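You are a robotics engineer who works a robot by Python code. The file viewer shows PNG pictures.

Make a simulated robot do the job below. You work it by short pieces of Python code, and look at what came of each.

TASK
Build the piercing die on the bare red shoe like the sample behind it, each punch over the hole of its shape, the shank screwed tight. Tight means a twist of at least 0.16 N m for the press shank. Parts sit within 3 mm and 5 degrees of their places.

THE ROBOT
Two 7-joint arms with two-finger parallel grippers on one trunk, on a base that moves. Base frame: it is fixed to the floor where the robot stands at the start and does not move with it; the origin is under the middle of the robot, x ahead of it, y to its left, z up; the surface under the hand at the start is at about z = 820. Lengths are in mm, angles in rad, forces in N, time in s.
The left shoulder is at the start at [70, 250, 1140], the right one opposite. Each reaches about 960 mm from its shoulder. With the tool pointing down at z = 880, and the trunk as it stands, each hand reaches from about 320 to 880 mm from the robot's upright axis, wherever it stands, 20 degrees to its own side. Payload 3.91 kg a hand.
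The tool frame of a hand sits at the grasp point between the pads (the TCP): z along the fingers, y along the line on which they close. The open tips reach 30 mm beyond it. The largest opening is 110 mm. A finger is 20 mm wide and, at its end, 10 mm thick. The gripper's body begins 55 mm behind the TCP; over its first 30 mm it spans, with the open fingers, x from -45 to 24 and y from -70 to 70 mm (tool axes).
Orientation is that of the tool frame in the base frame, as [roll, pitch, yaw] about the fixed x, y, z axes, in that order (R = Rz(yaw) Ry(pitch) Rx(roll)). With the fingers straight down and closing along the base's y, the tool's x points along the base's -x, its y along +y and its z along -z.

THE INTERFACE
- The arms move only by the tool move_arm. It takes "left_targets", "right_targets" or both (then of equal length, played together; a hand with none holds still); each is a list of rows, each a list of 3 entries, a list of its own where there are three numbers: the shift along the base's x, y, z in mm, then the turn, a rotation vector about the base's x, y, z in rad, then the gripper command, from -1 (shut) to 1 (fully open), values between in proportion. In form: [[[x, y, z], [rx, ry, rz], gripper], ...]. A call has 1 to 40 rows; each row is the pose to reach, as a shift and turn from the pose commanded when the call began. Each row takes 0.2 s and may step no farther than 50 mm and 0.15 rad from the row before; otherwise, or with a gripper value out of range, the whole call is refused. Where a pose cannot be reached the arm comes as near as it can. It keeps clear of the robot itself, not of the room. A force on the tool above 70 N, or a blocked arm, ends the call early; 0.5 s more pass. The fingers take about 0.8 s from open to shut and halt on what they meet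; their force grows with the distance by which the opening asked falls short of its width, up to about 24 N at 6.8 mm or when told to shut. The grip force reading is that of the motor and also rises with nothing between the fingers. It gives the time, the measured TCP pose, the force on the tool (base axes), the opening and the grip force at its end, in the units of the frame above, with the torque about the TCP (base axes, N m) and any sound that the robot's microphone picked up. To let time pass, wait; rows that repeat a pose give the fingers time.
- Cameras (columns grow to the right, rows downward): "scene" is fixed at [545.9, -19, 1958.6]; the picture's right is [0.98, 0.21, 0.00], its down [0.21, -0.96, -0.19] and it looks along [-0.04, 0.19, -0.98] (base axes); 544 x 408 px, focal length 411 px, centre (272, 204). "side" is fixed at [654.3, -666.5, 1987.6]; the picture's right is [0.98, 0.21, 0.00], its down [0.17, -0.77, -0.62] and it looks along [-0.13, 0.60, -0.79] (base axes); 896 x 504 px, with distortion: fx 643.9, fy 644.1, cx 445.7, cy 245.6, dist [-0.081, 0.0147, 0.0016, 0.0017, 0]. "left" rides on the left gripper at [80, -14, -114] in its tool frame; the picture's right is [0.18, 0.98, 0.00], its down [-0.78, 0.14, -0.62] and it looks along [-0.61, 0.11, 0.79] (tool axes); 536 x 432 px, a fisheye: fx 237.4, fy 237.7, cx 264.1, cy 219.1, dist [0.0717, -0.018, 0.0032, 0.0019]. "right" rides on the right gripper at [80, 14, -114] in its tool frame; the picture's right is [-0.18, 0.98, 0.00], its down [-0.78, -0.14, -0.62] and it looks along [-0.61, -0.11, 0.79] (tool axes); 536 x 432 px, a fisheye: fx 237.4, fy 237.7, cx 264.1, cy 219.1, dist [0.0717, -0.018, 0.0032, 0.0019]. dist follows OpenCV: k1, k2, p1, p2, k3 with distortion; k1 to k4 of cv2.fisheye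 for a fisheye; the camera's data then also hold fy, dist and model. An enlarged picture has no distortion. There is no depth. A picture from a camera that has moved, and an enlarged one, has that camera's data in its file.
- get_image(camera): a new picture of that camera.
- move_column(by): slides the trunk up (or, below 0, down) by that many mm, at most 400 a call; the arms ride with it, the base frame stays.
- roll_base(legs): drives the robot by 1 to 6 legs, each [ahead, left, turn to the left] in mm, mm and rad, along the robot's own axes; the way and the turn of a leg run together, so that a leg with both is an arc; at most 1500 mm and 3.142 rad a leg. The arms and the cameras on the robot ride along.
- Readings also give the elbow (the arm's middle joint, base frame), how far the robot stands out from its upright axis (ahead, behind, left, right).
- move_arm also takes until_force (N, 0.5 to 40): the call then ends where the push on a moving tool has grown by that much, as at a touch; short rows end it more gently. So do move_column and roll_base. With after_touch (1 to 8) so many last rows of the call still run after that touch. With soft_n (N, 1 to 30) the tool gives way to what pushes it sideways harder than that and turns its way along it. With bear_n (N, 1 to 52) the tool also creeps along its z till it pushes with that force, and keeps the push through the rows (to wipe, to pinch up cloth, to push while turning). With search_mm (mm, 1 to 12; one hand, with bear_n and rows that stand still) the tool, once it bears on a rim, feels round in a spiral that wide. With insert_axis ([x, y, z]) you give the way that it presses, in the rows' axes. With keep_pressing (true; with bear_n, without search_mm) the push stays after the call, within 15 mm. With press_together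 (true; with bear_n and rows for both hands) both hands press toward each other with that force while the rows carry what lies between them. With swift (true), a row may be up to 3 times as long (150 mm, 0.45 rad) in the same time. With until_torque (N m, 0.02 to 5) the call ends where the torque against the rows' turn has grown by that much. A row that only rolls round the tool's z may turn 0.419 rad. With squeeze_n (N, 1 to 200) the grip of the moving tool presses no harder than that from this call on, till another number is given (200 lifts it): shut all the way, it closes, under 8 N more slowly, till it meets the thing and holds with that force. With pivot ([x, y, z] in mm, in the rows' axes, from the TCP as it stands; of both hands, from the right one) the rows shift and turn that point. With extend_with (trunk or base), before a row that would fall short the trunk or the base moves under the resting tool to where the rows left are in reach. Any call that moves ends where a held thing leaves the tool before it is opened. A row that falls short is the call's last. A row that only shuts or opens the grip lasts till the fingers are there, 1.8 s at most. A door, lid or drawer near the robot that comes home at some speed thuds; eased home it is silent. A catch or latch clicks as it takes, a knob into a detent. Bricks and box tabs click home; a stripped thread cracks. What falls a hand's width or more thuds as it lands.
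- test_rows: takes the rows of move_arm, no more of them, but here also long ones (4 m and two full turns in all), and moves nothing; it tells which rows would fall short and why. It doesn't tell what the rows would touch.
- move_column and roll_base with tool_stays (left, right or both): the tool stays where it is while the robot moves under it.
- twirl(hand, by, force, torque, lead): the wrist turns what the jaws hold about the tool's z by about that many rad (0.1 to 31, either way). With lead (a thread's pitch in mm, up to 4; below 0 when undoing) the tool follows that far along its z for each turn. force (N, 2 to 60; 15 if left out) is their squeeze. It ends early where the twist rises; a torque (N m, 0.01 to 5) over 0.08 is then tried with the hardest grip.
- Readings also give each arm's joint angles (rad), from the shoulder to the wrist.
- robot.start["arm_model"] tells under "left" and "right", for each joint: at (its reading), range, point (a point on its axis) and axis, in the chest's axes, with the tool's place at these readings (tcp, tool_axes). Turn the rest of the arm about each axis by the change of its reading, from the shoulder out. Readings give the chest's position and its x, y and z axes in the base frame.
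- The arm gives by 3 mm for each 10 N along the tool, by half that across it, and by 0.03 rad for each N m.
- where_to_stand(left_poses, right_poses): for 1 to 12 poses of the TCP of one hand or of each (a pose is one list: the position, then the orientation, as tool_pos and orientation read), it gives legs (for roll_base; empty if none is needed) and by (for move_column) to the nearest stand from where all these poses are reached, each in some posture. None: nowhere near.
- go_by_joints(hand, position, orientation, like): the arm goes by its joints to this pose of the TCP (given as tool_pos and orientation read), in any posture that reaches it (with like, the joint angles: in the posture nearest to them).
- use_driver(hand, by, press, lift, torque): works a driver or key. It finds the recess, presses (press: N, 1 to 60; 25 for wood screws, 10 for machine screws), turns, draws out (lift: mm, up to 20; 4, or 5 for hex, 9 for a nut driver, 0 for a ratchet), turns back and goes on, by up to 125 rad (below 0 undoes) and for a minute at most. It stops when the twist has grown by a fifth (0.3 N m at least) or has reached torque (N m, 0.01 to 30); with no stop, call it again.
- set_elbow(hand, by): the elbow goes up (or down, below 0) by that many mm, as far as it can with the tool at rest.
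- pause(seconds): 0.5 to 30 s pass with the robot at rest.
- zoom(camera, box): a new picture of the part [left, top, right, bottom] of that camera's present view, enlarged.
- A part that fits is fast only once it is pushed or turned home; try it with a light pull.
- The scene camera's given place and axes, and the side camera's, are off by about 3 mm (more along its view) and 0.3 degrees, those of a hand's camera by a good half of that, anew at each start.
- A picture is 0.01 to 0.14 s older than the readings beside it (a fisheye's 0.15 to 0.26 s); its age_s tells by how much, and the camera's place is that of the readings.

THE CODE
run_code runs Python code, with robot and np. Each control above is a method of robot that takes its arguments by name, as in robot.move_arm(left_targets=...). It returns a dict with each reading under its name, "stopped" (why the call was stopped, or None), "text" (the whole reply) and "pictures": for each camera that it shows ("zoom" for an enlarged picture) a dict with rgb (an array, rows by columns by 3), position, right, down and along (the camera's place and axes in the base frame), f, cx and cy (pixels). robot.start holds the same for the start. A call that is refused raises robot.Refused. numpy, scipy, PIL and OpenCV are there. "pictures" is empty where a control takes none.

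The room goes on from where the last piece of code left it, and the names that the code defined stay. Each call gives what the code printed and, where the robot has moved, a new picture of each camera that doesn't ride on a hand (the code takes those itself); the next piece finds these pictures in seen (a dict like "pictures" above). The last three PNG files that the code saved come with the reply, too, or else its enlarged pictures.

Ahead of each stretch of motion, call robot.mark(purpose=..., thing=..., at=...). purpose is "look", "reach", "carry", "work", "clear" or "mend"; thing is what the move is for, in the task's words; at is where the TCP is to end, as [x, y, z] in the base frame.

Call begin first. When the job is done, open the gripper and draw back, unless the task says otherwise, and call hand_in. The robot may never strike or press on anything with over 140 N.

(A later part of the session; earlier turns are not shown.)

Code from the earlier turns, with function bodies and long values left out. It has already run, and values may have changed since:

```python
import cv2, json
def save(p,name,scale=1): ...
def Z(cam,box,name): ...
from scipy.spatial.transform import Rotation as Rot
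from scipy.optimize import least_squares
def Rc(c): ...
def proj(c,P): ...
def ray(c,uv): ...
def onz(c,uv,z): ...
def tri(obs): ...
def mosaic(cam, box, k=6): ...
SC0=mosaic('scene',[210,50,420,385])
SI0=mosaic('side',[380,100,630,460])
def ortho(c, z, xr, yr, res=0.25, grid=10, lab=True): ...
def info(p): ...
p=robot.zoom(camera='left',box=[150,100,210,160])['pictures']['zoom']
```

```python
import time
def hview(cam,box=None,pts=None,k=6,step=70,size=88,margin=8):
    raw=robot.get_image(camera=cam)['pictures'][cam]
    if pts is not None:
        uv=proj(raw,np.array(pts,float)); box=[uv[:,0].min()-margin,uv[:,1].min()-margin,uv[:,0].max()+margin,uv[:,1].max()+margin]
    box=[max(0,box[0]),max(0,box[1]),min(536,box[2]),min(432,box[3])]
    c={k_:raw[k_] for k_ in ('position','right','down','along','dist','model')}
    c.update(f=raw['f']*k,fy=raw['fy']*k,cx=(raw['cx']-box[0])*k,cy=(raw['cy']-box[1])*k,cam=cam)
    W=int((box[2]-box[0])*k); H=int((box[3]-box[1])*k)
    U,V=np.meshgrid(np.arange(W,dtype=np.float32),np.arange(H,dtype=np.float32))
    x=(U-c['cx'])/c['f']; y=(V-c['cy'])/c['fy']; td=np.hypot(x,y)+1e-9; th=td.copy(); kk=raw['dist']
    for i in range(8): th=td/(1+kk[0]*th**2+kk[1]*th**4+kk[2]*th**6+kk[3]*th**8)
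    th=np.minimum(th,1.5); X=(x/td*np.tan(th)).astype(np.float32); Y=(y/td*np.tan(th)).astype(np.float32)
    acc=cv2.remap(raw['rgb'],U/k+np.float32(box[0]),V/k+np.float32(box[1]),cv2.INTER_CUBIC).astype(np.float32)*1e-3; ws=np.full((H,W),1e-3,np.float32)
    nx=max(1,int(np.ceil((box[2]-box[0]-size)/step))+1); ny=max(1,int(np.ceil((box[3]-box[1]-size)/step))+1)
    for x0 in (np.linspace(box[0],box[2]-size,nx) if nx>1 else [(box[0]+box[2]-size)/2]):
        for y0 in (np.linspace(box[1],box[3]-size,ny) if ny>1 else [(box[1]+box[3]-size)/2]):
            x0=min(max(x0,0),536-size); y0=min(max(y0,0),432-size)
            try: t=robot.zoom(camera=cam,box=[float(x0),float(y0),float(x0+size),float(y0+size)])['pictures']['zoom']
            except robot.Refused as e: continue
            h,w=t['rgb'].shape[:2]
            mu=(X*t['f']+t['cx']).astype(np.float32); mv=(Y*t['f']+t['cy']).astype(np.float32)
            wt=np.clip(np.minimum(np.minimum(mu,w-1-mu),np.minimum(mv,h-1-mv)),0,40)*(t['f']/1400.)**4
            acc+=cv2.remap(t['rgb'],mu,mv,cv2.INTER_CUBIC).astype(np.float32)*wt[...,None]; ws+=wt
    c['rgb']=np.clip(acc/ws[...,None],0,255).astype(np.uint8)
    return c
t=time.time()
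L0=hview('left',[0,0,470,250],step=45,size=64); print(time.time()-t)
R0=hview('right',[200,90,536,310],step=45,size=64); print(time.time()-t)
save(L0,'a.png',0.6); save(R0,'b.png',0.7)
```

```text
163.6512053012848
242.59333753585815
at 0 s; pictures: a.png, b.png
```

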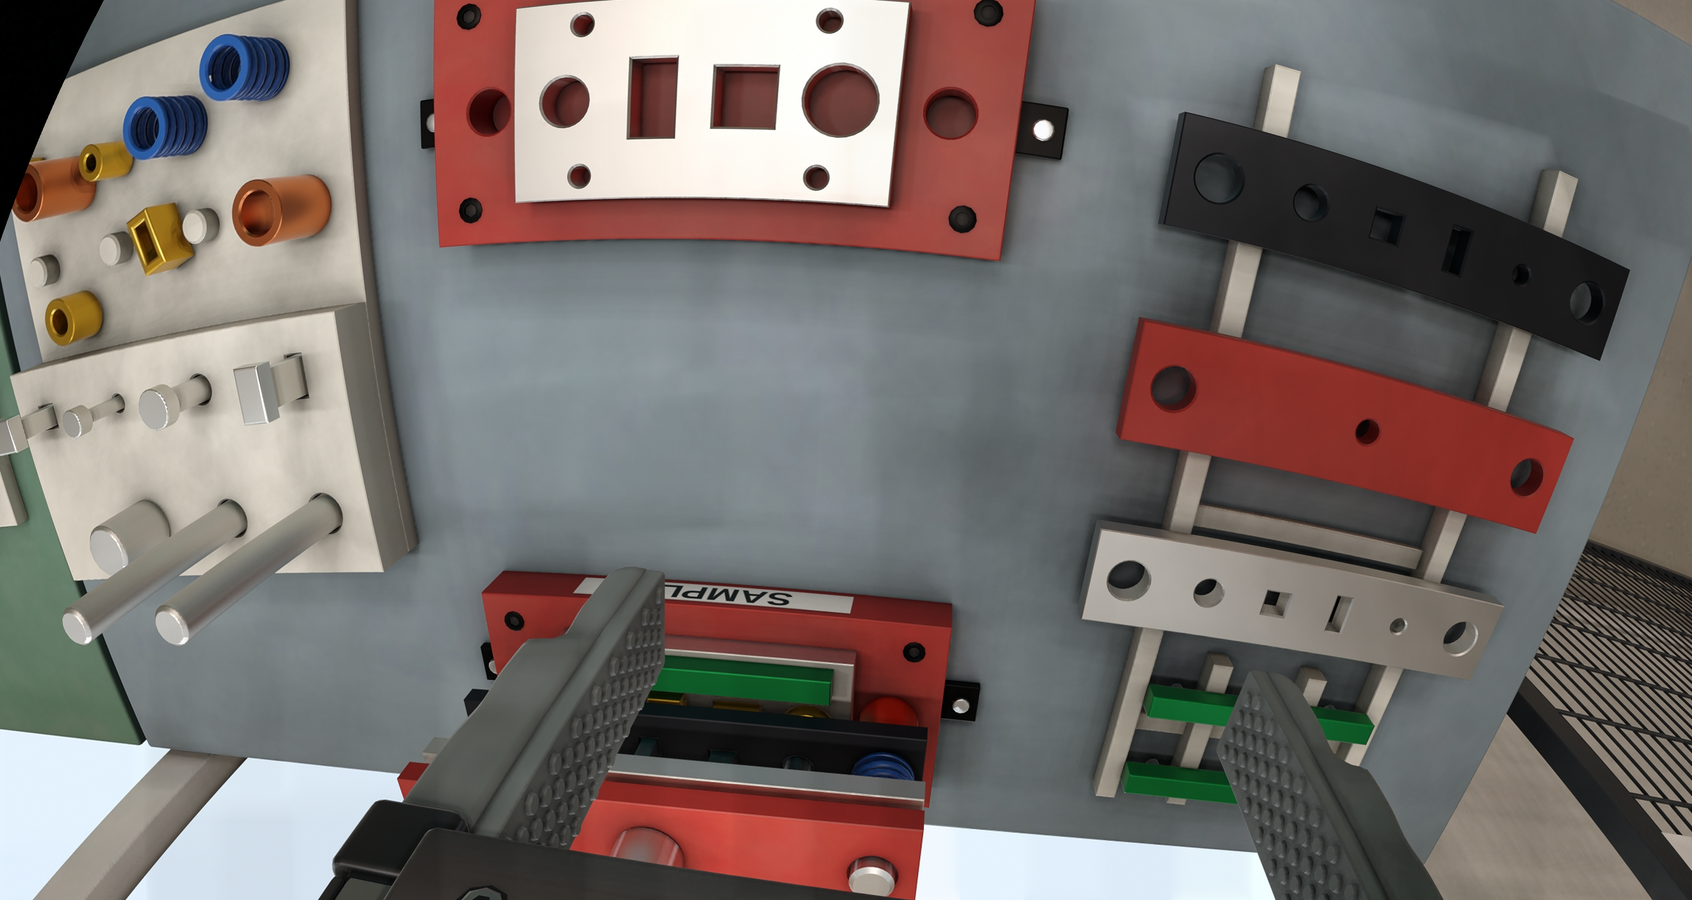

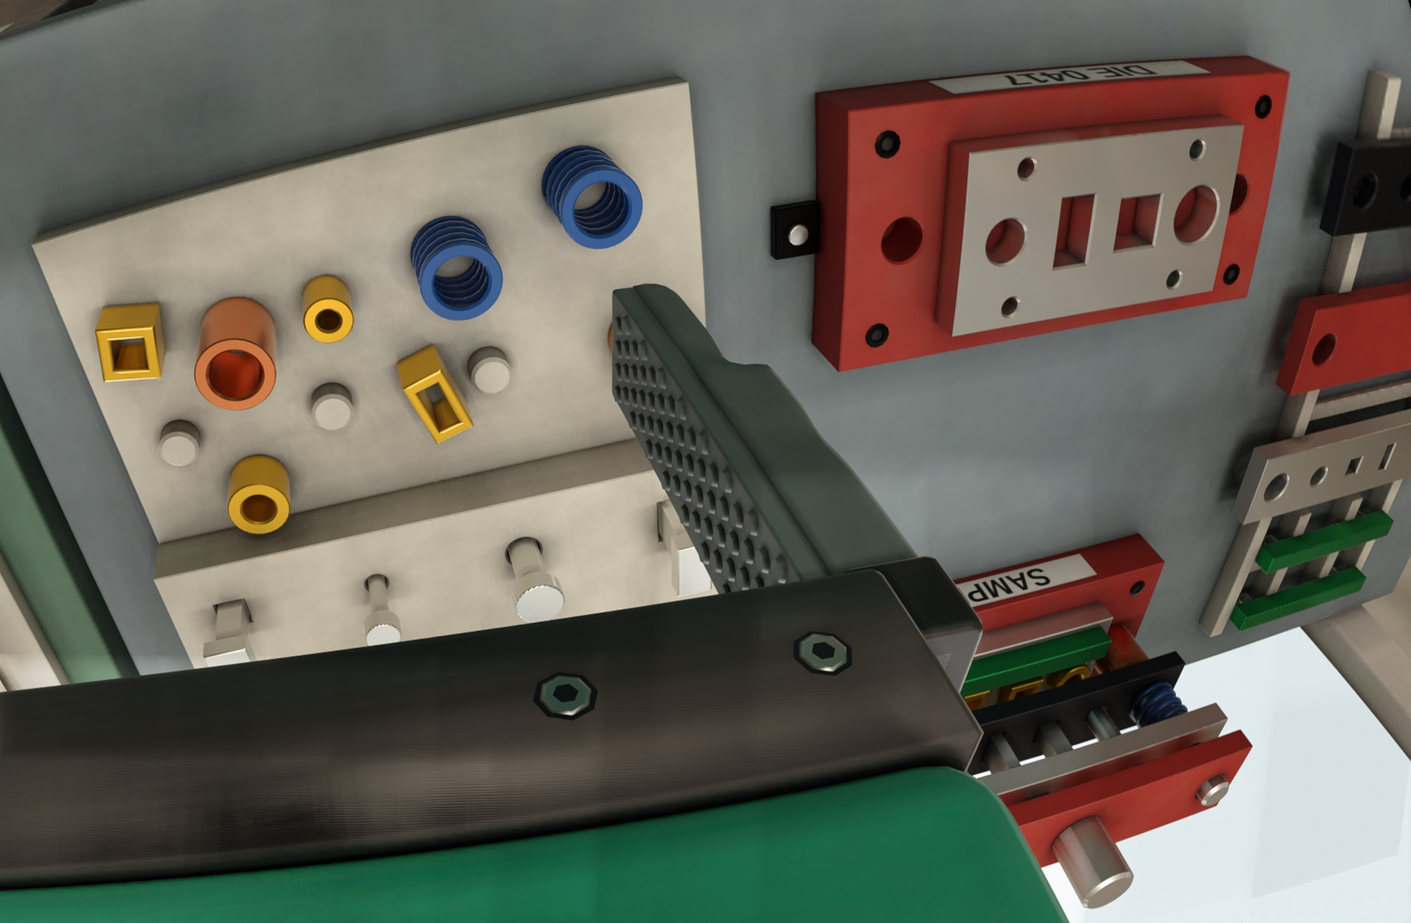

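```python
pl=dict(sA=(469,16),sB=(470,210),sC=(988,12),sD=(962,219),dA=(582,25),dB=(579,176),dC=(830,20),dD=(816,177),mA=(514,621),mC=(913,652),
 kS=(1218,177),rS=(1173,387),rM=(1367,431),tS=(1128,580),sp1=(226,67),sp2=(147,128),bu1=(256,212),dieB=(62,320),pi1=(171,626),pi2=(77,626),shank=(109,548),puB=(155,408),puS=(75,421),pg1=(197,226),pg2=(112,249),pg3=(41,270),mpN=(871,879))
pr=dict(sA=(887,144),sB=(877,335),sC=(1263,106),sD=(1231,274),dA=(1027,168),dB=(1010,306),dC=(1197,149),dD=(1174,279),mC=(1137,587),sp1=(601,207),sp2=(461,279),bu2=(235,374),dieS=(328,318),dieB=(258,509),pg1=(490,375),pg2=(333,410),pg3=(179,448),puB=(540,603),puS=(383,635),tS=(1276,486),rS=(1323,349),mpN=(1215,793),msh=(1106,888))
pc=dict(sC=(70,393),sD=(182,385),sA=(89,673),sB=(201,666),dC=(89,463),dD=(172,457),dA=(98,592),dB=(180,586),mC=(452,368),mA=(471,648),sp1=(102,835),sp2=(130,907),bu1=(194,801),bu2=(155,1027),dieS=(145,974),dieB=(254,1031),pg1=(201,890),pg2=(209,979),pg3=(217,1068),puB=(313,883),puS=(321,976),pi1=(422,776),pi2=(431,878),shank=(422,967),mpN=(549,317),mpS=(568,604),msh=(570,448),kS=(128,256),rS=(250,249),tS=(375,241))
ps=dict(sC=(62,362),sD=(175,354),sA=(82,644),sB=(194,636),dC=(80,422),dD=(163,416),dA=(88,551),dB=(171,546),mC=(447,336),mA=(466,618),sp1=(93,797),sp2=(122,869),bu1=(185,756),bu2=(147,984),dieS=(138,942),dieB=(248,1001),pg1=(196,868),pg2=(204,958),pg3=(212,1046),puB=(301,820),puS=(309,913),pi1=(397,636),pi2=(406,737),shank=(409,902),mpN=(524,180),mpS=(544,470),msh=(540,281),kS=(120,225),rS=(243,217),tS=(369,209),rM=(236,89))
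def toolR(o): return Rot.from_euler('xyz',o).as_matrix()
VIEWS={}
def addview(name,c,cam,st=None):
    c['cam']=cam
    if cam in('left','right'):
        c['tp']=np.array(st[cam+'_tool_pos'],float); c['tR']=toolR(st[cam+'_orientation'])
    VIEWS[name]=c
addview('SC0',SC0,'scene'); addview('SI0',SI0,'side'); addview('L0',L0,'left',robot.start); addview('R0',R0,'right',robot.start)
OBS={}  # (view,feature)->(uv, sigma_px)
for k,v in pl.items(): OBS['L0',k]=(np.array(v)/0.6,2.5)
for k,v in pr.items(): OBS['R0',k]=(np.array(v)/0.7,2.5)
for k,v in pc.items(): OBS['SC0',k]=(proj(SC0,[380+.8*v[0],650-.8*v[1],820]),1.5)
for k,v in ps.items(): OBS['SI0',k]=(proj(SI0,[380+.8*v[0],650-.8*v[1],820]),2)
CAMS=['scene','side','left','right']
CORR={c:np.zeros(6) for c in CAMS}; VCORR={}
def fixcam(c,corr=None,vc=None):
    # corrections in the camera's own axes (mount error)
    d=CORR[c['cam']] if corr is None else corr
    R=Rc(c); u,_,vt=np.linalg.svd(R); R=u@vt
    n=dict(c); pos=np.asarray(c['position'],float)+d[:3]@R
    R2=Rot.from_rotvec(d[3:]).as_matrix()@R
    if vc is not None:
        Q=Rot.from_rotvec(vc[3:]).as_matrix(); pos=c['tp']+Q@(pos-c['tp'])+vc[:3]; R2=R2@Q.T
    n.update(position=pos,right=R2[0],down=R2[1],along=R2[2]); return n
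def V(name): return fixcam(VIEWS[name],vc=VCORR.get(name))
PTS={}
def BA(verbose=True,extra=None,vs=(0.15,0.0005)):
    names=sorted({f for v,f in OBS if sum(1 for vv,ff in OBS if ff==f)>=2})
    for f in names:
        if f not in PTS: PTS[f]=tri([(V(v),OBS[v,ff][0]) for v,ff in OBS if ff==f])[0]
    vn=sorted({v for v,f in OBS if f in names}); hv=[v for v in vn if VIEWS[v]['cam'] in('left','right')]
    x0=np.concatenate([CORR[c] for c in CAMS]+[VCORR.get(v,np.zeros(6)) for v in hv]+[PTS[f] for f in names])
    by={v:[f for vv,f in OBS if vv==v and f in names] for v in vn}
    o=24+6*len(hv)
    def res(x,split=False):
        P=x[o:].reshape(-1,3); out=[]; per={}
        for v in vn:
            c=VIEWS[v]; i=CAMS.index(c['cam'])
            cc=fixcam(c,x[6*i:6*i+6],x[24+6*hv.index(v):30+6*hv.index(v)] if v in hv else None)
            idx=[names.index(f) for f in by[v]]
            e=proj(cc,P[idx])-np.array([OBS[v,f][0] for f in by[v]])
            per[v]=e*np.linalg.norm(P[idx]-cc['position'],axis=1)[:,None]/c['f']
            out.append((e/np.array([OBS[v,f][1] for f in by[v]])[:,None]).ravel())
        for i,c in enumerate(CAMS):
            s=1 if i<2 else .55
            out.append(x[6*i:6*i+6]/(np.array([2,2,3,.0035,.0035,.0035])*s))
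        for j in range(len(hv)): out.append(x[24+6*j:30+6*j]/np.array([vs[0]]*3+[vs[1]]*3))
        if extra: out.append(extra(dict(zip(names,P))))
        return per if split else np.concatenate(out)
    r=least_squares(res,x0,loss='soft_l1',f_scale=2,x_scale='jac')
    x=r.x
    for i,c in enumerate(CAMS): CORR[c]=x[6*i:6*i+6]
    for j,v in enumerate(hv): VCORR[v]=x[24+6*j:30+6*j]
    for f,p in zip(names,x[o:].reshape(-1,3)): PTS[f]=p
    if verbose:
        for c in CAMS: print(c,np.round(CORR[c][:3],2),np.round(np.degrees(CORR[c][3:]),3))
        per=res(x,True)
        for v in vn:
            n=np.linalg.norm(per[v],axis=1); print(v,'rms mm %.2f'%np.sqrt((n**2).mean()),'worst',by[v][n.argmax()],'%.2f'%n.max(), np.round(VCORR[v][:3],2) if v in hv else '', np.round(VCORR[v][3:]*1000,2) if v in hv else '')
    return r
np.set_printoptions(suppress=True,precision=2,linewidth=160)
r=BA()
for k,v in PTS.items(): print(k,v)
```

```text
scene [-1.84 -0.83 -3.98] [-0.19  0.18  0.1 ]
side [-0.07  0.21  0.27] [ 0.03  0.16 -0.08]
left [-0.52 -0.68  3.29] [ 0.04 -0.04  0.07]
right [ 0.53  0.71 -1.15] [ 0.    0.01 -0.14]
L0 rms mm 0.51 worst pg3 1.24 [ 0.   -0.01 -0.02] [ 0.01 -0.07  0.1 ]
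R0 rms mm 0.47 worst tS 0.86 [0.01 0.01 0.01] [ 0.06  0.01 -0.13]
SC0 rms mm 0.34 worst shank 0.72  
SI0 rms mm 0.27 worst dieB 0.45  
bu1 [530.2   10.38 874.33]
bu2 [ 501.05 -162.49  872.74]
dA [455.56 171.15 867.99]
dB [519.02 175.63 867.55]
dC [448.55 270.91 867.34]
dD [512.44 275.29 867.55]
dieB [ 577.19 -167.91  856.1 ]
dieS [ 491.99 -123.39  856.96]
kS [477.02 437.35 850.99]
mA [746.13 130.95 852.03]
mC [730.97 349.75 852.23]
mpN [775.76 343.2  978.72]
mpS [789.82 144.47 977.87]
msh [ 782.65  243.5  1010.93]
pg1 [535.45 -58.92 843.63]
pg2 [ 541.75 -128.67  843.12]
pg3 [ 548.09 -198.11  843.37]
pi1 [688.17  24.72 986.14]
pi2 [694.43 -44.82 985.94]
puB [619.58 -51.4  897.46]
puS [ 625.65 -120.78  896.87]
rM [567.06 543.8  850.05]
rS [572.62 442.95 851.27]
sA [447.64 110.61 852.44]
sB [535.05 116.46 852.77]
sC [432.32 329.7  852.36]
sD [520.08 335.82 852.4 ]
shank [ 700.27 -113.86  899.48]
sp1 [458.73 -15.68 864.69]
sp2 [480.76 -70.99 864.45]
tS [670.47 449.23 851.24]
at 0 s; pictures: none, as the robot has not moved
```

```python
from scipy.ndimage import map_coordinates, gaussian_filter1d
def samp(c,P):
    uv=proj(c,P); im=c['rgb']
    return np.stack([map_coordinates(im[...,i].astype(np.float32) if False else im[...,i],[uv[...,1],uv[...,0]],order=1,output=np.float32,mode='nearest') for i in range(3)],-1),uv
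def edgepts(c,P,N,w=1.0,sig=0.2):
    s=np.arange(-w-0.5,w+0.5+1e-6,0.05)
    T=np.cross(N,[0,0,1.])
    I=0
    for dt in(-.3,0,.3):
        a,uv=samp(c,P[:,None]+N[:,None]*s[None,:,None]+T[:,None]*dt); I=I+np.sqrt(a+4)*8
    g=np.linalg.norm(gaussian_filter1d(I/3,sig/0.05,axis=1,order=1),axis=2)/0.05
    g=g*(np.abs(s)<=w)
    j=g.argmax(1); h,wd=c['rgb'].shape[:2]; m=uv[:,len(s)//2]
    ok=(m[:,0]>3)&(m[:,0]<wd-3)&(m[:,1]>3)&(m[:,1]<h-3)&(np.abs(s[j])<w-0.06)
    return P+N*s[j][:,None],g[np.arange(len(j)),j]*ok
def fitcirc(c,C,r,w=1.2,arc=None,fixr=False,sig=0.2):
    C=np.array(C,float); a=np.linspace(0,2*np.pi,90,endpoint=False) if arc is None else np.radians(np.linspace(arc[0],arc[1],70))
    N=np.stack([np.cos(a),np.sin(a),0*a],1)
    for ww in(w,max(w*.6,.45),.4):
        Q,g=edgepts(c,C+r*N,N,ww,sig); k=g>max(4,0.15*np.percentile(g,80))
        if k.sum()<12: return None
        f=lambda x:np.hypot(Q[k,0]-x[0],Q[k,1]-x[1])-(r if fixr else x[2])
        x=least_squares(f,[C[0],C[1],r],loss='cauchy',f_scale=0.15).x
        C[:2]=x[:2]; r=r if fixr else x[2]
    e=f(x); return dict(C=C,r=r,n=float((np.abs(e)<0.2).sum()/len(a)),Q=Q[k])
def rectpts(C,yaw,wx,wy,n=20,ins=0.8):
    ex=np.array([np.cos(yaw),np.sin(yaw),0]); ey=np.array([-np.sin(yaw),np.cos(yaw),0]); t=np.linspace(-ins,ins,n)[:,None]
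    P=np.vstack([C+ex*wx/2+ey*t*wy/2,C+ey*wy/2+ex*t*wx/2,C-ex*wx/2+ey*t*wy/2,C-ey*wy/2+ex*t*wx/2])
    return P,np.repeat([ex,ey,-ex,-ey],n,0)
def fitrect(c,C,yaw,wx,wy,w=1.2,n=24,fix=False,sides=(0,1,2,3),sig=0.2):
    C=np.array(C,float); side=np.repeat(np.arange(4),n)
    for ww in(w,max(w*.6,.45),.4):
        P,N=rectpts(C,yaw,wx,wy,n); Q,g=edgepts(c,P,N,ww,sig); k=(g>max(3,0.1*np.percentile(g,80)))&np.isin(side,sides)
        if k.sum()<12: return None
        def f(x):
            d=Q[k,:2]-x[:2]; u=d@[np.cos(x[2]),np.sin(x[2])]; v=d@[-np.sin(x[2]),np.cos(x[2])]; s=side[k]
            a,b=(wx,wy) if fix else x[3:5]
            return np.r_[np.where(s==0,u-a/2,np.where(s==1,v-b/2,np.where(s==2,-u-a/2,-v-b/2))),1e-3*(x[3]-wx),1e-3*(x[4]-wy)]
        x=least_squares(f,[C[0],C[1],yaw,wx,wy],loss='cauchy',f_scale=0.15).x
        C[:2]=x[:2]; yaw=x[2]
        if not fix: wx,wy=x[3:5]
    e=f(x)[:-2]; return dict(C=C,yaw=yaw,wx=wx,wy=wy,n=float((np.abs(e)<0.2).sum()/(n*len(sides))),Q=Q[k])
def tile(c,C,half,fit=None,label='',px=220):
    res=2*half/px; im=ortho(c,C[2],(C[0]-half,C[0]+half-1e-6),(C[1]-half+1e-6,C[1]+half),res,0)[:px,:px].copy()
    if fit is not None:
        for q in fit['Q']: cv2.circle(im,(int(round((q[0]-C[0]+half)/res)),int(round((C[1]+half-q[1])/res))),0,(0,255,0),-1)
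    cv2.putText(im,label,(2,12),0,0.42,(255,255,0),1); return im
def sheet(ts,n,name):
    ts=ts+[np.zeros_like(ts[0])]*(-len(ts)%n)
    save(np.vstack([np.hstack(ts[i:i+n]) for i in range(0,len(ts),n)]),name)
RAD=dict(sA=5.7,sB=5.7,sC=5.7,sD=5.7,mA=5.7,mC=5.7,dA=5.3,dB=5.3,dC=5.3,dD=5.3,sp1=16,sp2=16,bu1=15.3,bu2=15.7,dieB=14,dieS=10,puB=10.7,puS=8,kS=10.7,rS=10.7,tS=10.7,rM=6.5)
def refit(feats,views,w=1.0,show=None,minn=0.5,sigmm=0.15):
    ts=[]
    for f in feats:
        line=f+': '
        for v in views:
            if (v,f) not in OBS and not (show=='force'): continue
            c=V(v); ft=fitcirc(c,PTS[f],RAD[f],w)
            if ft is None: line+=v+' none; '; continue
            line+='%s D%.2f n%.2f (%.1f,%.1f); '%(v,2*ft['r'],ft['n'],*(ft['C']-PTS[f])[:2])
            if ft['n']>minn:
                d=np.linalg.norm(ft['C']-c['position']); OBS[v,f]=(proj(c,ft['C']),max(0.7,sigmm*c['f']/d))
            ts.append(tile(c,PTS[f],RAD[f]+4,ft,f+' '+v,150))
        print(line)
    return ts
ts=refit(RAD.keys(),['SC0','SI0','L0','R0']); sheet(ts,11,'a.png')
```

```text
sA: SC0 D11.48 n1.00 (-0.4,0.5); SI0 D11.78 n0.86 (-0.3,0.3); L0 D11.82 n1.00 (-0.1,-0.2); R0 D11.70 n0.98 (0.2,-0.1); 
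sB: SC0 D11.45 n1.00 (-0.3,0.5); SI0 D11.79 n0.91 (-0.1,-0.0); L0 D11.78 n1.00 (0.3,0.2); R0 D11.73 n0.92 (0.2,-0.0); 
sC: SC0 D11.50 n0.99 (0.2,0.2); SI0 D11.77 n0.87 (0.1,0.3); L0 D11.63 n0.79 (0.1,0.3); R0 D11.68 n0.87 (0.6,0.2); 
sD: SC0 D11.48 n0.98 (-0.0,-0.2); SI0 D11.82 n0.96 (-0.0,-0.1); L0 D11.58 n1.00 (0.2,0.2); R0 D11.67 n0.89 (0.5,0.1); 
mA: SC0 D11.49 n0.96 (-0.6,0.2); SI0 D11.75 n0.93 (-0.4,-0.2); L0 D11.78 n0.96 (0.5,0.1); 
mC: SC0 D11.56 n0.99 (-0.2,-0.1); SI0 D11.83 n0.93 (0.0,-0.4); L0 D11.73 n0.97 (0.7,0.8); R0 D10.29 n0.47 (0.7,0.4); 
dA: SC0 D10.46 n0.98 (-0.3,0.4); SI0 D10.54 n0.84 (-0.3,0.5); L0 D10.65 n0.96 (-0.2,-0.2); R0 D10.46 n0.63 (0.4,0.1); 
dB: SC0 D10.55 n1.00 (-0.1,0.3); SI0 D10.57 n0.83 (-0.1,0.5); L0 D10.66 n1.00 (0.3,-0.4); R0 D10.39 n0.58 (0.9,0.4); 
dC: SC0 D10.49 n0.90 (-0.1,0.3); SI0 D10.60 n0.81 (-0.2,0.8); L0 D10.67 n1.00 (-0.1,-0.1); R0 D10.52 n0.82 (0.8,0.8); 
dD: SC0 D10.54 n0.98 (-0.3,0.1); SI0 D10.55 n0.74 (-0.3,0.4); L0 D10.65 n1.00 (0.0,-0.1); R0 D10.46 n0.81 (0.6,0.6); 
sp1: SC0 D31.39 n0.79 (-0.6,0.3); SI0 D31.85 n0.82 (-0.4,0.4); L0 D32.51 n0.40 (0.1,-0.7); R0 D31.78 n0.76 (0.7,-0.1); 
sp2: SC0 D31.37 n0.80 (-0.6,-0.1); SI0 D31.90 n0.84 (-0.4,0.2); L0 D32.21 n0.43 (0.2,-0.9); R0 D33.23 n0.49 (0.1,-0.3); 
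bu1: SC0 D30.94 n0.99 (-0.1,0.5); SI0 D31.82 n0.94 (-0.0,-0.4); L0 D31.05 n0.69 (0.3,-0.2); 
bu2: SC0 D31.01 n0.94 (-0.3,0.3); SI0 D31.29 n0.77 (-0.0,0.5); R0 D31.86 n0.91 (0.8,0.1); 
dieB: SC0 D26.77 n0.97 (-0.4,0.3); SI0 D27.28 n0.64 (-0.0,0.6); L0 D28.26 n0.16 (0.0,1.0); R0 D26.90 n1.00 (1.7,0.2); 
dieS: SC0 D18.86 n0.88 (-0.2,0.1); SI0 D19.91 n1.00 (-0.2,-0.0); R0 D19.23 n0.74 (1.0,0.1); 
puB: SC0 D20.83 n0.84 (-0.2,0.2); SI0 D21.55 n0.76 (-0.1,0.4); L0 D22.11 n0.59 (0.9,-1.7); R0 D21.02 n0.73 (1.3,-0.0); 
puS: SC0 D14.92 n0.91 (0.1,-0.1); SI0 D14.83 n0.83 (0.0,0.2); L0 D15.85 n0.34 (1.1,-2.3); R0 D15.34 n0.31 (1.2,-0.1); 
kS: SC0 D20.67 n0.89 (0.3,-0.3); SI0 D22.25 n0.58 (-0.0,-0.1); L0 D20.81 n0.80 (0.3,0.5); 
rS: SC0 D21.03 n0.71 (0.2,-0.3); SI0 D20.58 n0.99 (0.2,-0.0); L0 D21.48 n0.64 (0.7,0.4); R0 D20.29 n0.71 (0.4,0.8); 
tS: SC0 D21.62 n0.61 (0.4,-0.5); SI0 D20.65 n0.84 (-0.1,-1.0); L0 D21.89 n0.70 (0.9,0.1); R0 D20.47 n0.59 (0.2,0.3); 
rM: SI0 D12.29 n1.00 (-0.1,0.1); L0 D12.43 n1.00 (0.2,0.3);
at 0 s; pictures: a.png
```

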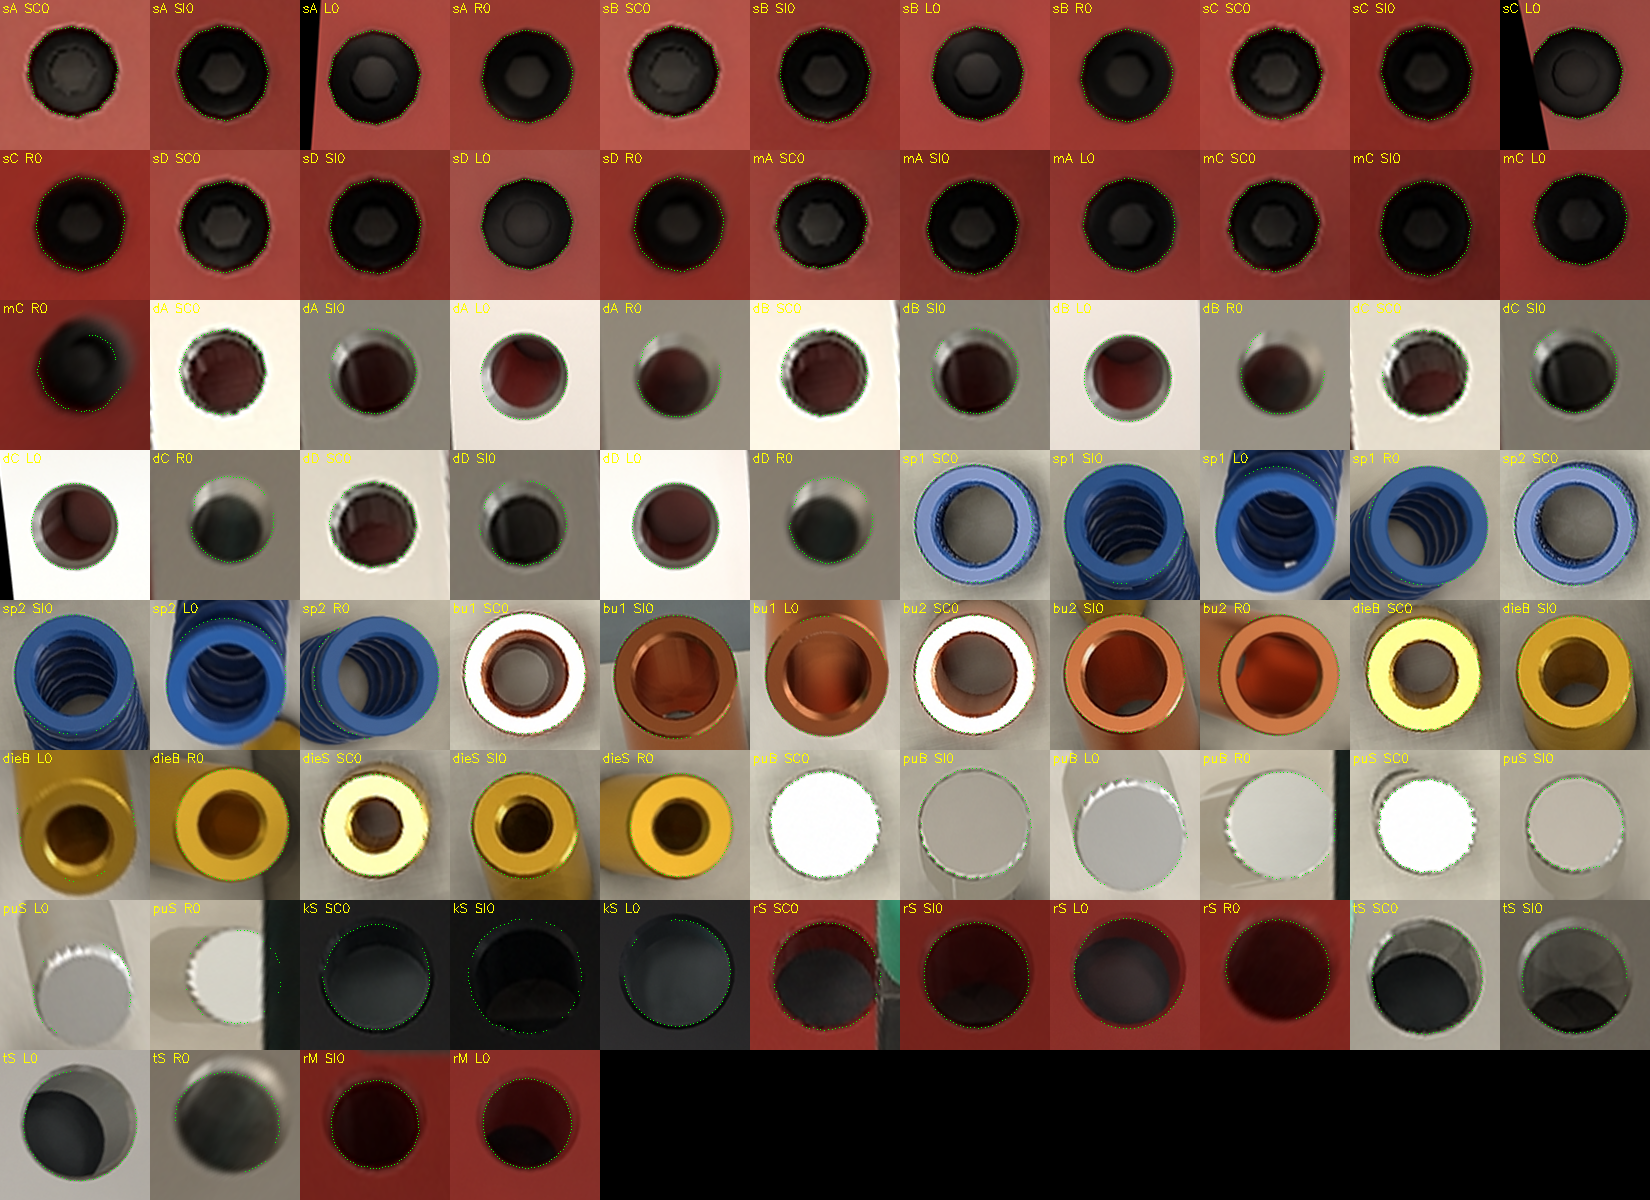

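```python
for k in [('SI0','kS'),('SC0','rS'),('L0','rS'),('R0','rS'),('SI0','tS'),('R0','tS'),('SC0','tS'),('L0','tS'),('SC0','kS'),('L0','kS'),('SI0','rS')]:
    OBS[k]=(OBS[k][0],3.5)
r=BA()
ts=refit(RAD.keys(),['SC0','SI0','L0','R0'],w=0.7); 
for k in OBS:
    if k[1] in('kS','rS','tS'): OBS[k]=(OBS[k][0],3.5)
r=BA()
for k,v in PTS.items(): print(k,v)
```

```text
scene [-2.42 -0.13 -4.21] [-0.22  0.12  0.17]
side [ 0.15  0.64 -0.09] [ 0.01  0.14 -0.01]
left [-0.55 -0.75  4.02] [ 0.01 -0.03  0.1 ]
right [ 0.94  0.75 -1.73] [ 0.01  0.06 -0.15]
L0 rms mm 0.75 worst dieB 1.85 [ 0.   -0.01 -0.02] [-0.02 -0.04  0.11]
R0 rms mm 0.41 worst sp2 0.86 [0.01 0.02 0.02] [ 0.02  0.   -0.17]
SC0 rms mm 0.33 worst shank 0.90  
SI0 rms mm 0.23 worst mpN 0.68  
sA: SC0 D11.48 n0.99 (0.1,0.2); SI0 D11.77 n0.91 (0.0,0.1); L0 D11.79 n1.00 (0.0,-0.1); R0 D11.70 n0.97 (-0.1,-0.1); 
sB: SC0 D11.45 n0.98 (-0.0,0.1); SI0 D11.79 n0.91 (0.0,-0.1); L0 D11.77 n1.00 (0.1,-0.0); R0 D11.74 n0.96 (-0.1,0.0); 
sC: SC0 D11.49 n0.98 (0.0,-0.1); SI0 D11.77 n0.87 (-0.0,0.0); L0 D11.60 n0.79 (-0.0,0.0); R0 D11.67 n0.88 (0.0,-0.0); 
sD: SC0 D11.49 n0.98 (-0.0,-0.2); SI0 D11.82 n0.96 (0.0,-0.1); L0 D11.55 n1.00 (-0.0,0.0); R0 D11.67 n0.81 (0.0,0.1); 
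mA: SC0 D11.49 n0.96 (-0.1,0.1); SI0 D11.76 n0.94 (-0.0,-0.1); L0 D11.77 n0.99 (0.1,-0.0); 
mC: SC0 D11.57 n0.98 (-0.1,-0.2); SI0 D11.85 n0.88 (-0.0,-0.1); L0 D11.72 n0.96 (0.1,0.1); R0 D11.12 n0.31 (0.3,0.4); 
dA: SC0 D10.46 n0.98 (0.0,0.1); SI0 D10.54 n0.84 (-0.0,0.1); L0 D10.62 n0.97 (0.0,-0.0); R0 D10.43 n0.64 (-0.0,-0.1); 
dB: SC0 D10.54 n1.00 (-0.0,0.0); SI0 D10.57 n0.84 (-0.0,-0.0); L0 D10.62 n1.00 (0.0,-0.0); R0 D10.32 n0.57 (0.0,-0.0); 
dC: SC0 D10.47 n0.89 (0.0,-0.0); SI0 D10.59 n0.81 (-0.0,0.0); L0 D10.62 n1.00 (-0.0,0.0); R0 D10.49 n0.82 (0.0,-0.0); 
dD: SC0 D10.54 n0.98 (-0.0,-0.1); SI0 D10.54 n0.76 (-0.0,-0.1); L0 D10.61 n1.00 (0.0,0.0); R0 D10.44 n0.82 (0.0,0.1); 
sp1: SC0 D31.38 n0.77 (-0.2,0.1); SI0 D31.85 n0.81 (-0.0,0.0); L0 D32.50 n0.36 (0.1,-0.0); R0 D31.76 n0.77 (0.1,-0.1); 
sp2: SC0 D31.36 n0.80 (-0.1,-0.2); SI0 D31.90 n0.82 (0.1,0.1); L0 D32.18 n0.46 (0.3,-0.4); R0 D31.93 n0.73 (0.6,-0.0); 
bu1: SC0 D30.95 n0.99 (0.0,0.4); SI0 D31.15 n0.73 (-0.1,0.3); L0 D30.99 n0.68 (0.0,-0.1); 
bu2: SC0 D31.00 n0.94 (-0.0,-0.0); SI0 D31.31 n0.82 (0.1,0.1); R0 D31.26 n0.79 (0.3,-0.1); 
dieB: SC0 D26.74 n0.97 (-0.2,0.1); SI0 D27.12 n0.61 (-0.1,0.2); L0 D27.91 n0.88 (-0.0,-1.2); R0 D26.85 n1.00 (0.2,-0.0); 
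dieS: SC0 D18.85 n0.88 (-0.0,-0.0); SI0 D19.90 n1.00 (-0.1,-0.2); R0 D19.17 n0.79 (0.2,0.1); 
puB: SC0 D20.81 n0.86 (-0.1,0.2); SI0 D21.55 n0.77 (-0.0,-0.0); L0 D21.45 n0.70 (0.0,-0.5); R0 D20.97 n0.73 (-0.1,-0.1); 
puS: SC0 D14.92 n0.91 (0.2,-0.2); SI0 D14.99 n0.76 (0.0,-0.0); L0 D15.77 n0.30 (0.4,-1.6); R0 D15.49 n0.37 (0.5,-0.2); 
kS: SC0 D20.68 n0.88 (0.1,-0.4); SI0 D22.51 n0.59 (-0.1,0.1); L0 D20.77 n0.80 (0.1,0.1); 
rS: SC0 D21.02 n0.69 (-0.0,-0.2); SI0 D20.58 n1.00 (0.0,0.0); L0 D21.45 n0.64 (0.2,0.0); R0 D20.26 n0.71 (-0.3,0.2); 
tS: SC0 D21.60 n0.60 (0.2,-0.0); SI0 D20.66 n0.83 (-0.2,-0.4); L0 D21.86 n0.72 (0.2,0.0); R0 D20.63 n0.57 (-0.3,0.2); 
rM: SI0 D12.28 n1.00 (0.1,0.1); L0 D12.36 n1.00 (-0.1,-0.0); 
scene [-2.32 -0.25 -4.38] [-0.21  0.12  0.17]
side [ 0.29  0.71 -0.04] [ 0.01  0.15 -0.01]
left [-0.65 -0.67  4.1 ] [ 0.   -0.05  0.09]
right [ 0.98  0.6  -1.92] [ 0.04  0.07 -0.14]
L0 rms mm 0.70 worst pg3 1.77 [ 0.01 -0.01 -0.02] [ 0.01 -0.02  0.12]
R0 rms mm 0.35 worst mpN 0.92 [0.   0.02 0.02] [-0.01 -0.03 -0.18]
SC0 rms mm 0.32 worst shank 0.94  
SI0 rms mm 0.22 worst mpN 0.62  
bu1 [530.8   10.62 874.33]
bu2 [ 501.92 -162.36  873.37]
dA [455.85 171.33 868.4 ]
dB [519.58 175.75 868.29]
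dC [449.01 270.92 868.35]
dD [512.72 275.3  868.33]
dieB [ 577.9  -167.57  857.76]
dieS [ 492.81 -123.43  857.35]
kS [477.59 437.49 850.93]
mA [746.48 131.36 851.9 ]
mC [731.55 350.41 851.77]
mpN [776.08 343.47 978.76]
mpS [790.4  144.66 978.26]
msh [ 783.13  243.82 1011.15]
pg1 [536.1  -58.81 843.16]
pg2 [ 542.47 -128.63  842.61]
pg3 [ 548.89 -198.15  842.87]
pi1 [688.78  24.94 985.76]
pi2 [695.11 -44.64 985.55]
puB [620.21 -51.46 898.6 ]
puS [ 626.56 -120.69  896.89]
rM [567.25 543.01 851.31]
rS [573.19 442.94 851.73]
sA [447.92 110.75 852.62]
sB [535.56 116.85 852.49]
sC [432.92 329.83 852.68]
sD [520.52 335.84 852.63]
shank [ 701.09 -113.69  899.22]
sp1 [459.14 -15.58 865.14]
sp2 [481.28 -71.12 865.12]
tS [671.01 449.05 851.37]
at 0 s; pictures: none, as the robot has not moved
```

```python
YAW=np.arctan2(*(PTS['sB']-PTS['sA']+PTS['sD']-PTS['sC'])[1::-1]); Y2=np.arctan2(*(PTS['sC']-PTS['sA']+PTS['sD']-PTS['sB'])[1::-1])-np.pi/2
print(np.degrees([YAW,Y2])); YAW=Y2
S0=(PTS['dA']+PTS['dB']+PTS['dC']+PTS['dD'])/4; print(S0,(PTS['sA']+PTS['sB']+PTS['sC']+PTS['sD'])/4)
EX=np.array([np.cos(YAW),np.sin(YAW),0]); EY=np.array([-np.sin(YAW),np.cos(YAW),0]); EZ=np.array([0,0,1.])
def loc(p): d=np.asarray(p)-S0; return np.array([d@EX,d@EY,p[2]])
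def glob(u,v,z): p=S0+u*EX+v*EY; p[2]=z; return p
for k in ['dA','dB','dC','dD','sA','sB','sC','sD','mA','mC','mpN','mpS','msh','pi1','pi2','shank','puB','puS','kS','rS','tS','rM']: print(k,loc(PTS[k]))
ts=[]
for v in['SC0','L0','SI0']:
    c=V(v)
    for nm,vv,z,r_ in[('PN',100,852.6,11),('hB',57,868.3,15),('hS',-57,868.3,11),('PS',-100,852.6,11)]:
        ft=fitcirc(c,glob(0,vv,z),r_,1.5); print(v,nm,loc(ft['C']),'D%.2f n%.2f'%(2*ft['r'],ft['n'])); ts.append(tile(c,glob(0,vv,z),22,ft,nm+v,260))
    for nm,vv,a,b in[('hQ',19,26,26),('hR',-19,34,20)]:
        ft=fitrect(c,glob(0,vv,868.3),YAW,a,b,1.5); print(v,nm,loc(ft['C']),'%.2f x %.2f yaw %.2f n%.2f'%(ft['wx'],ft['wy'],np.degrees(ft['yaw']),ft['n'])); ts.append(tile(c,glob(0,vv,868.3),22,ft,nm+v,260))
sheet(ts,6,'a.png')
save(np.hstack([ortho(V(v),857.5,(470,600),(-230,-60),0.25,10) for v in['SC0','SI0','R0']]),'b.png')
save(np.hstack([ortho(V(v),898,(590,730),(-220,50),0.3,10) for v in['SC0','SI0','L0']]),'c.png')
```

```text
[3.95 3.92]
[484.29 223.32 868.34] [484.23 223.32 852.61]
dA [-31.93 -49.92 868.4 ]
dB [ 31.95 -49.88 868.29]
dC [-31.94  49.89 868.35]
dD [ 31.92  49.91 868.33]
sA [ -43.98 -109.82  852.62]
sB [  43.87 -109.73  852.49]
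sC [-43.96 109.77 852.68]
sD [ 43.85 109.77 852.63]
mA [ 255.29 -109.69  851.9 ]
mC [255.38 109.87 851.77]
mpN [299.33  99.9  978.76]
mpS [300.01 -99.43 978.26]
msh [ 299.54   -0.   1011.15]
pi1 [ 190.44 -211.91  985.76]
pi2 [ 192.   -281.76  985.55]
shank [ 193.23 -351.06  899.22]
puB [ 116.81 -283.44  898.6 ]
puS [ 118.4  -352.94  896.89]
kS [  7.97 214.12 850.93]
rS [103.72 213.02 851.73]
tS [201.73 212.42 851.37]
rM [104.64 313.26 851.31]
SC0 PN [ -0.06  99.65 852.6 ] D22.38 n0.98
SC0 hB [ -0.03  56.82 868.3 ] D30.36 n0.98
SC0 hS [ -0.02 -56.83 868.3 ] D22.38 n1.00
SC0 PS [ -0.04 -99.7  852.6 ] D22.36 n0.97
SC0 hQ [  0.53  18.92 868.3 ] 25.41 x 26.45 yaw 3.86 n0.99
SC0 hR [  0.53 -18.97 868.3 ] 33.38 x 20.46 yaw 3.87 n1.00
L0 PN [ -0.04  99.86 852.6 ] D22.38 n1.00
L0 hB [ -0.    56.91 868.3 ] D30.44 n1.00
L0 hS [  0.02 -56.91 868.3 ] D22.46 n1.00
L0 PS [  0.6  -99.25 852.6 ] D21.11 n0.69
L0 hQ [  0.59  18.95 868.3 ] 25.43 x 26.50 yaw 3.92 n1.00
L0 hR [  0.6  -18.97 868.3 ] 33.40 x 20.51 yaw 4.04 n1.00
SI0 PN [  0.48 100.   852.6 ] D21.27 n0.43
SI0 hB [  0.09  55.83 868.3 ] D28.42 n0.91
SI0 hS [  0.13 -57.79 868.3 ] D20.54 n0.93
SI0 PS [   0.12 -100.82  852.6 ] D20.37 n0.94
SI0 hQ [  0.12  18.49 868.3 ] 24.50 x 25.70 yaw 3.91 n0.76
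SI0 hR [  0.11 -19.03 868.3 ] 32.46 x 20.42 yaw 3.84 n0.97
at 0 s; pictures: a.png, b.png, c.png
```

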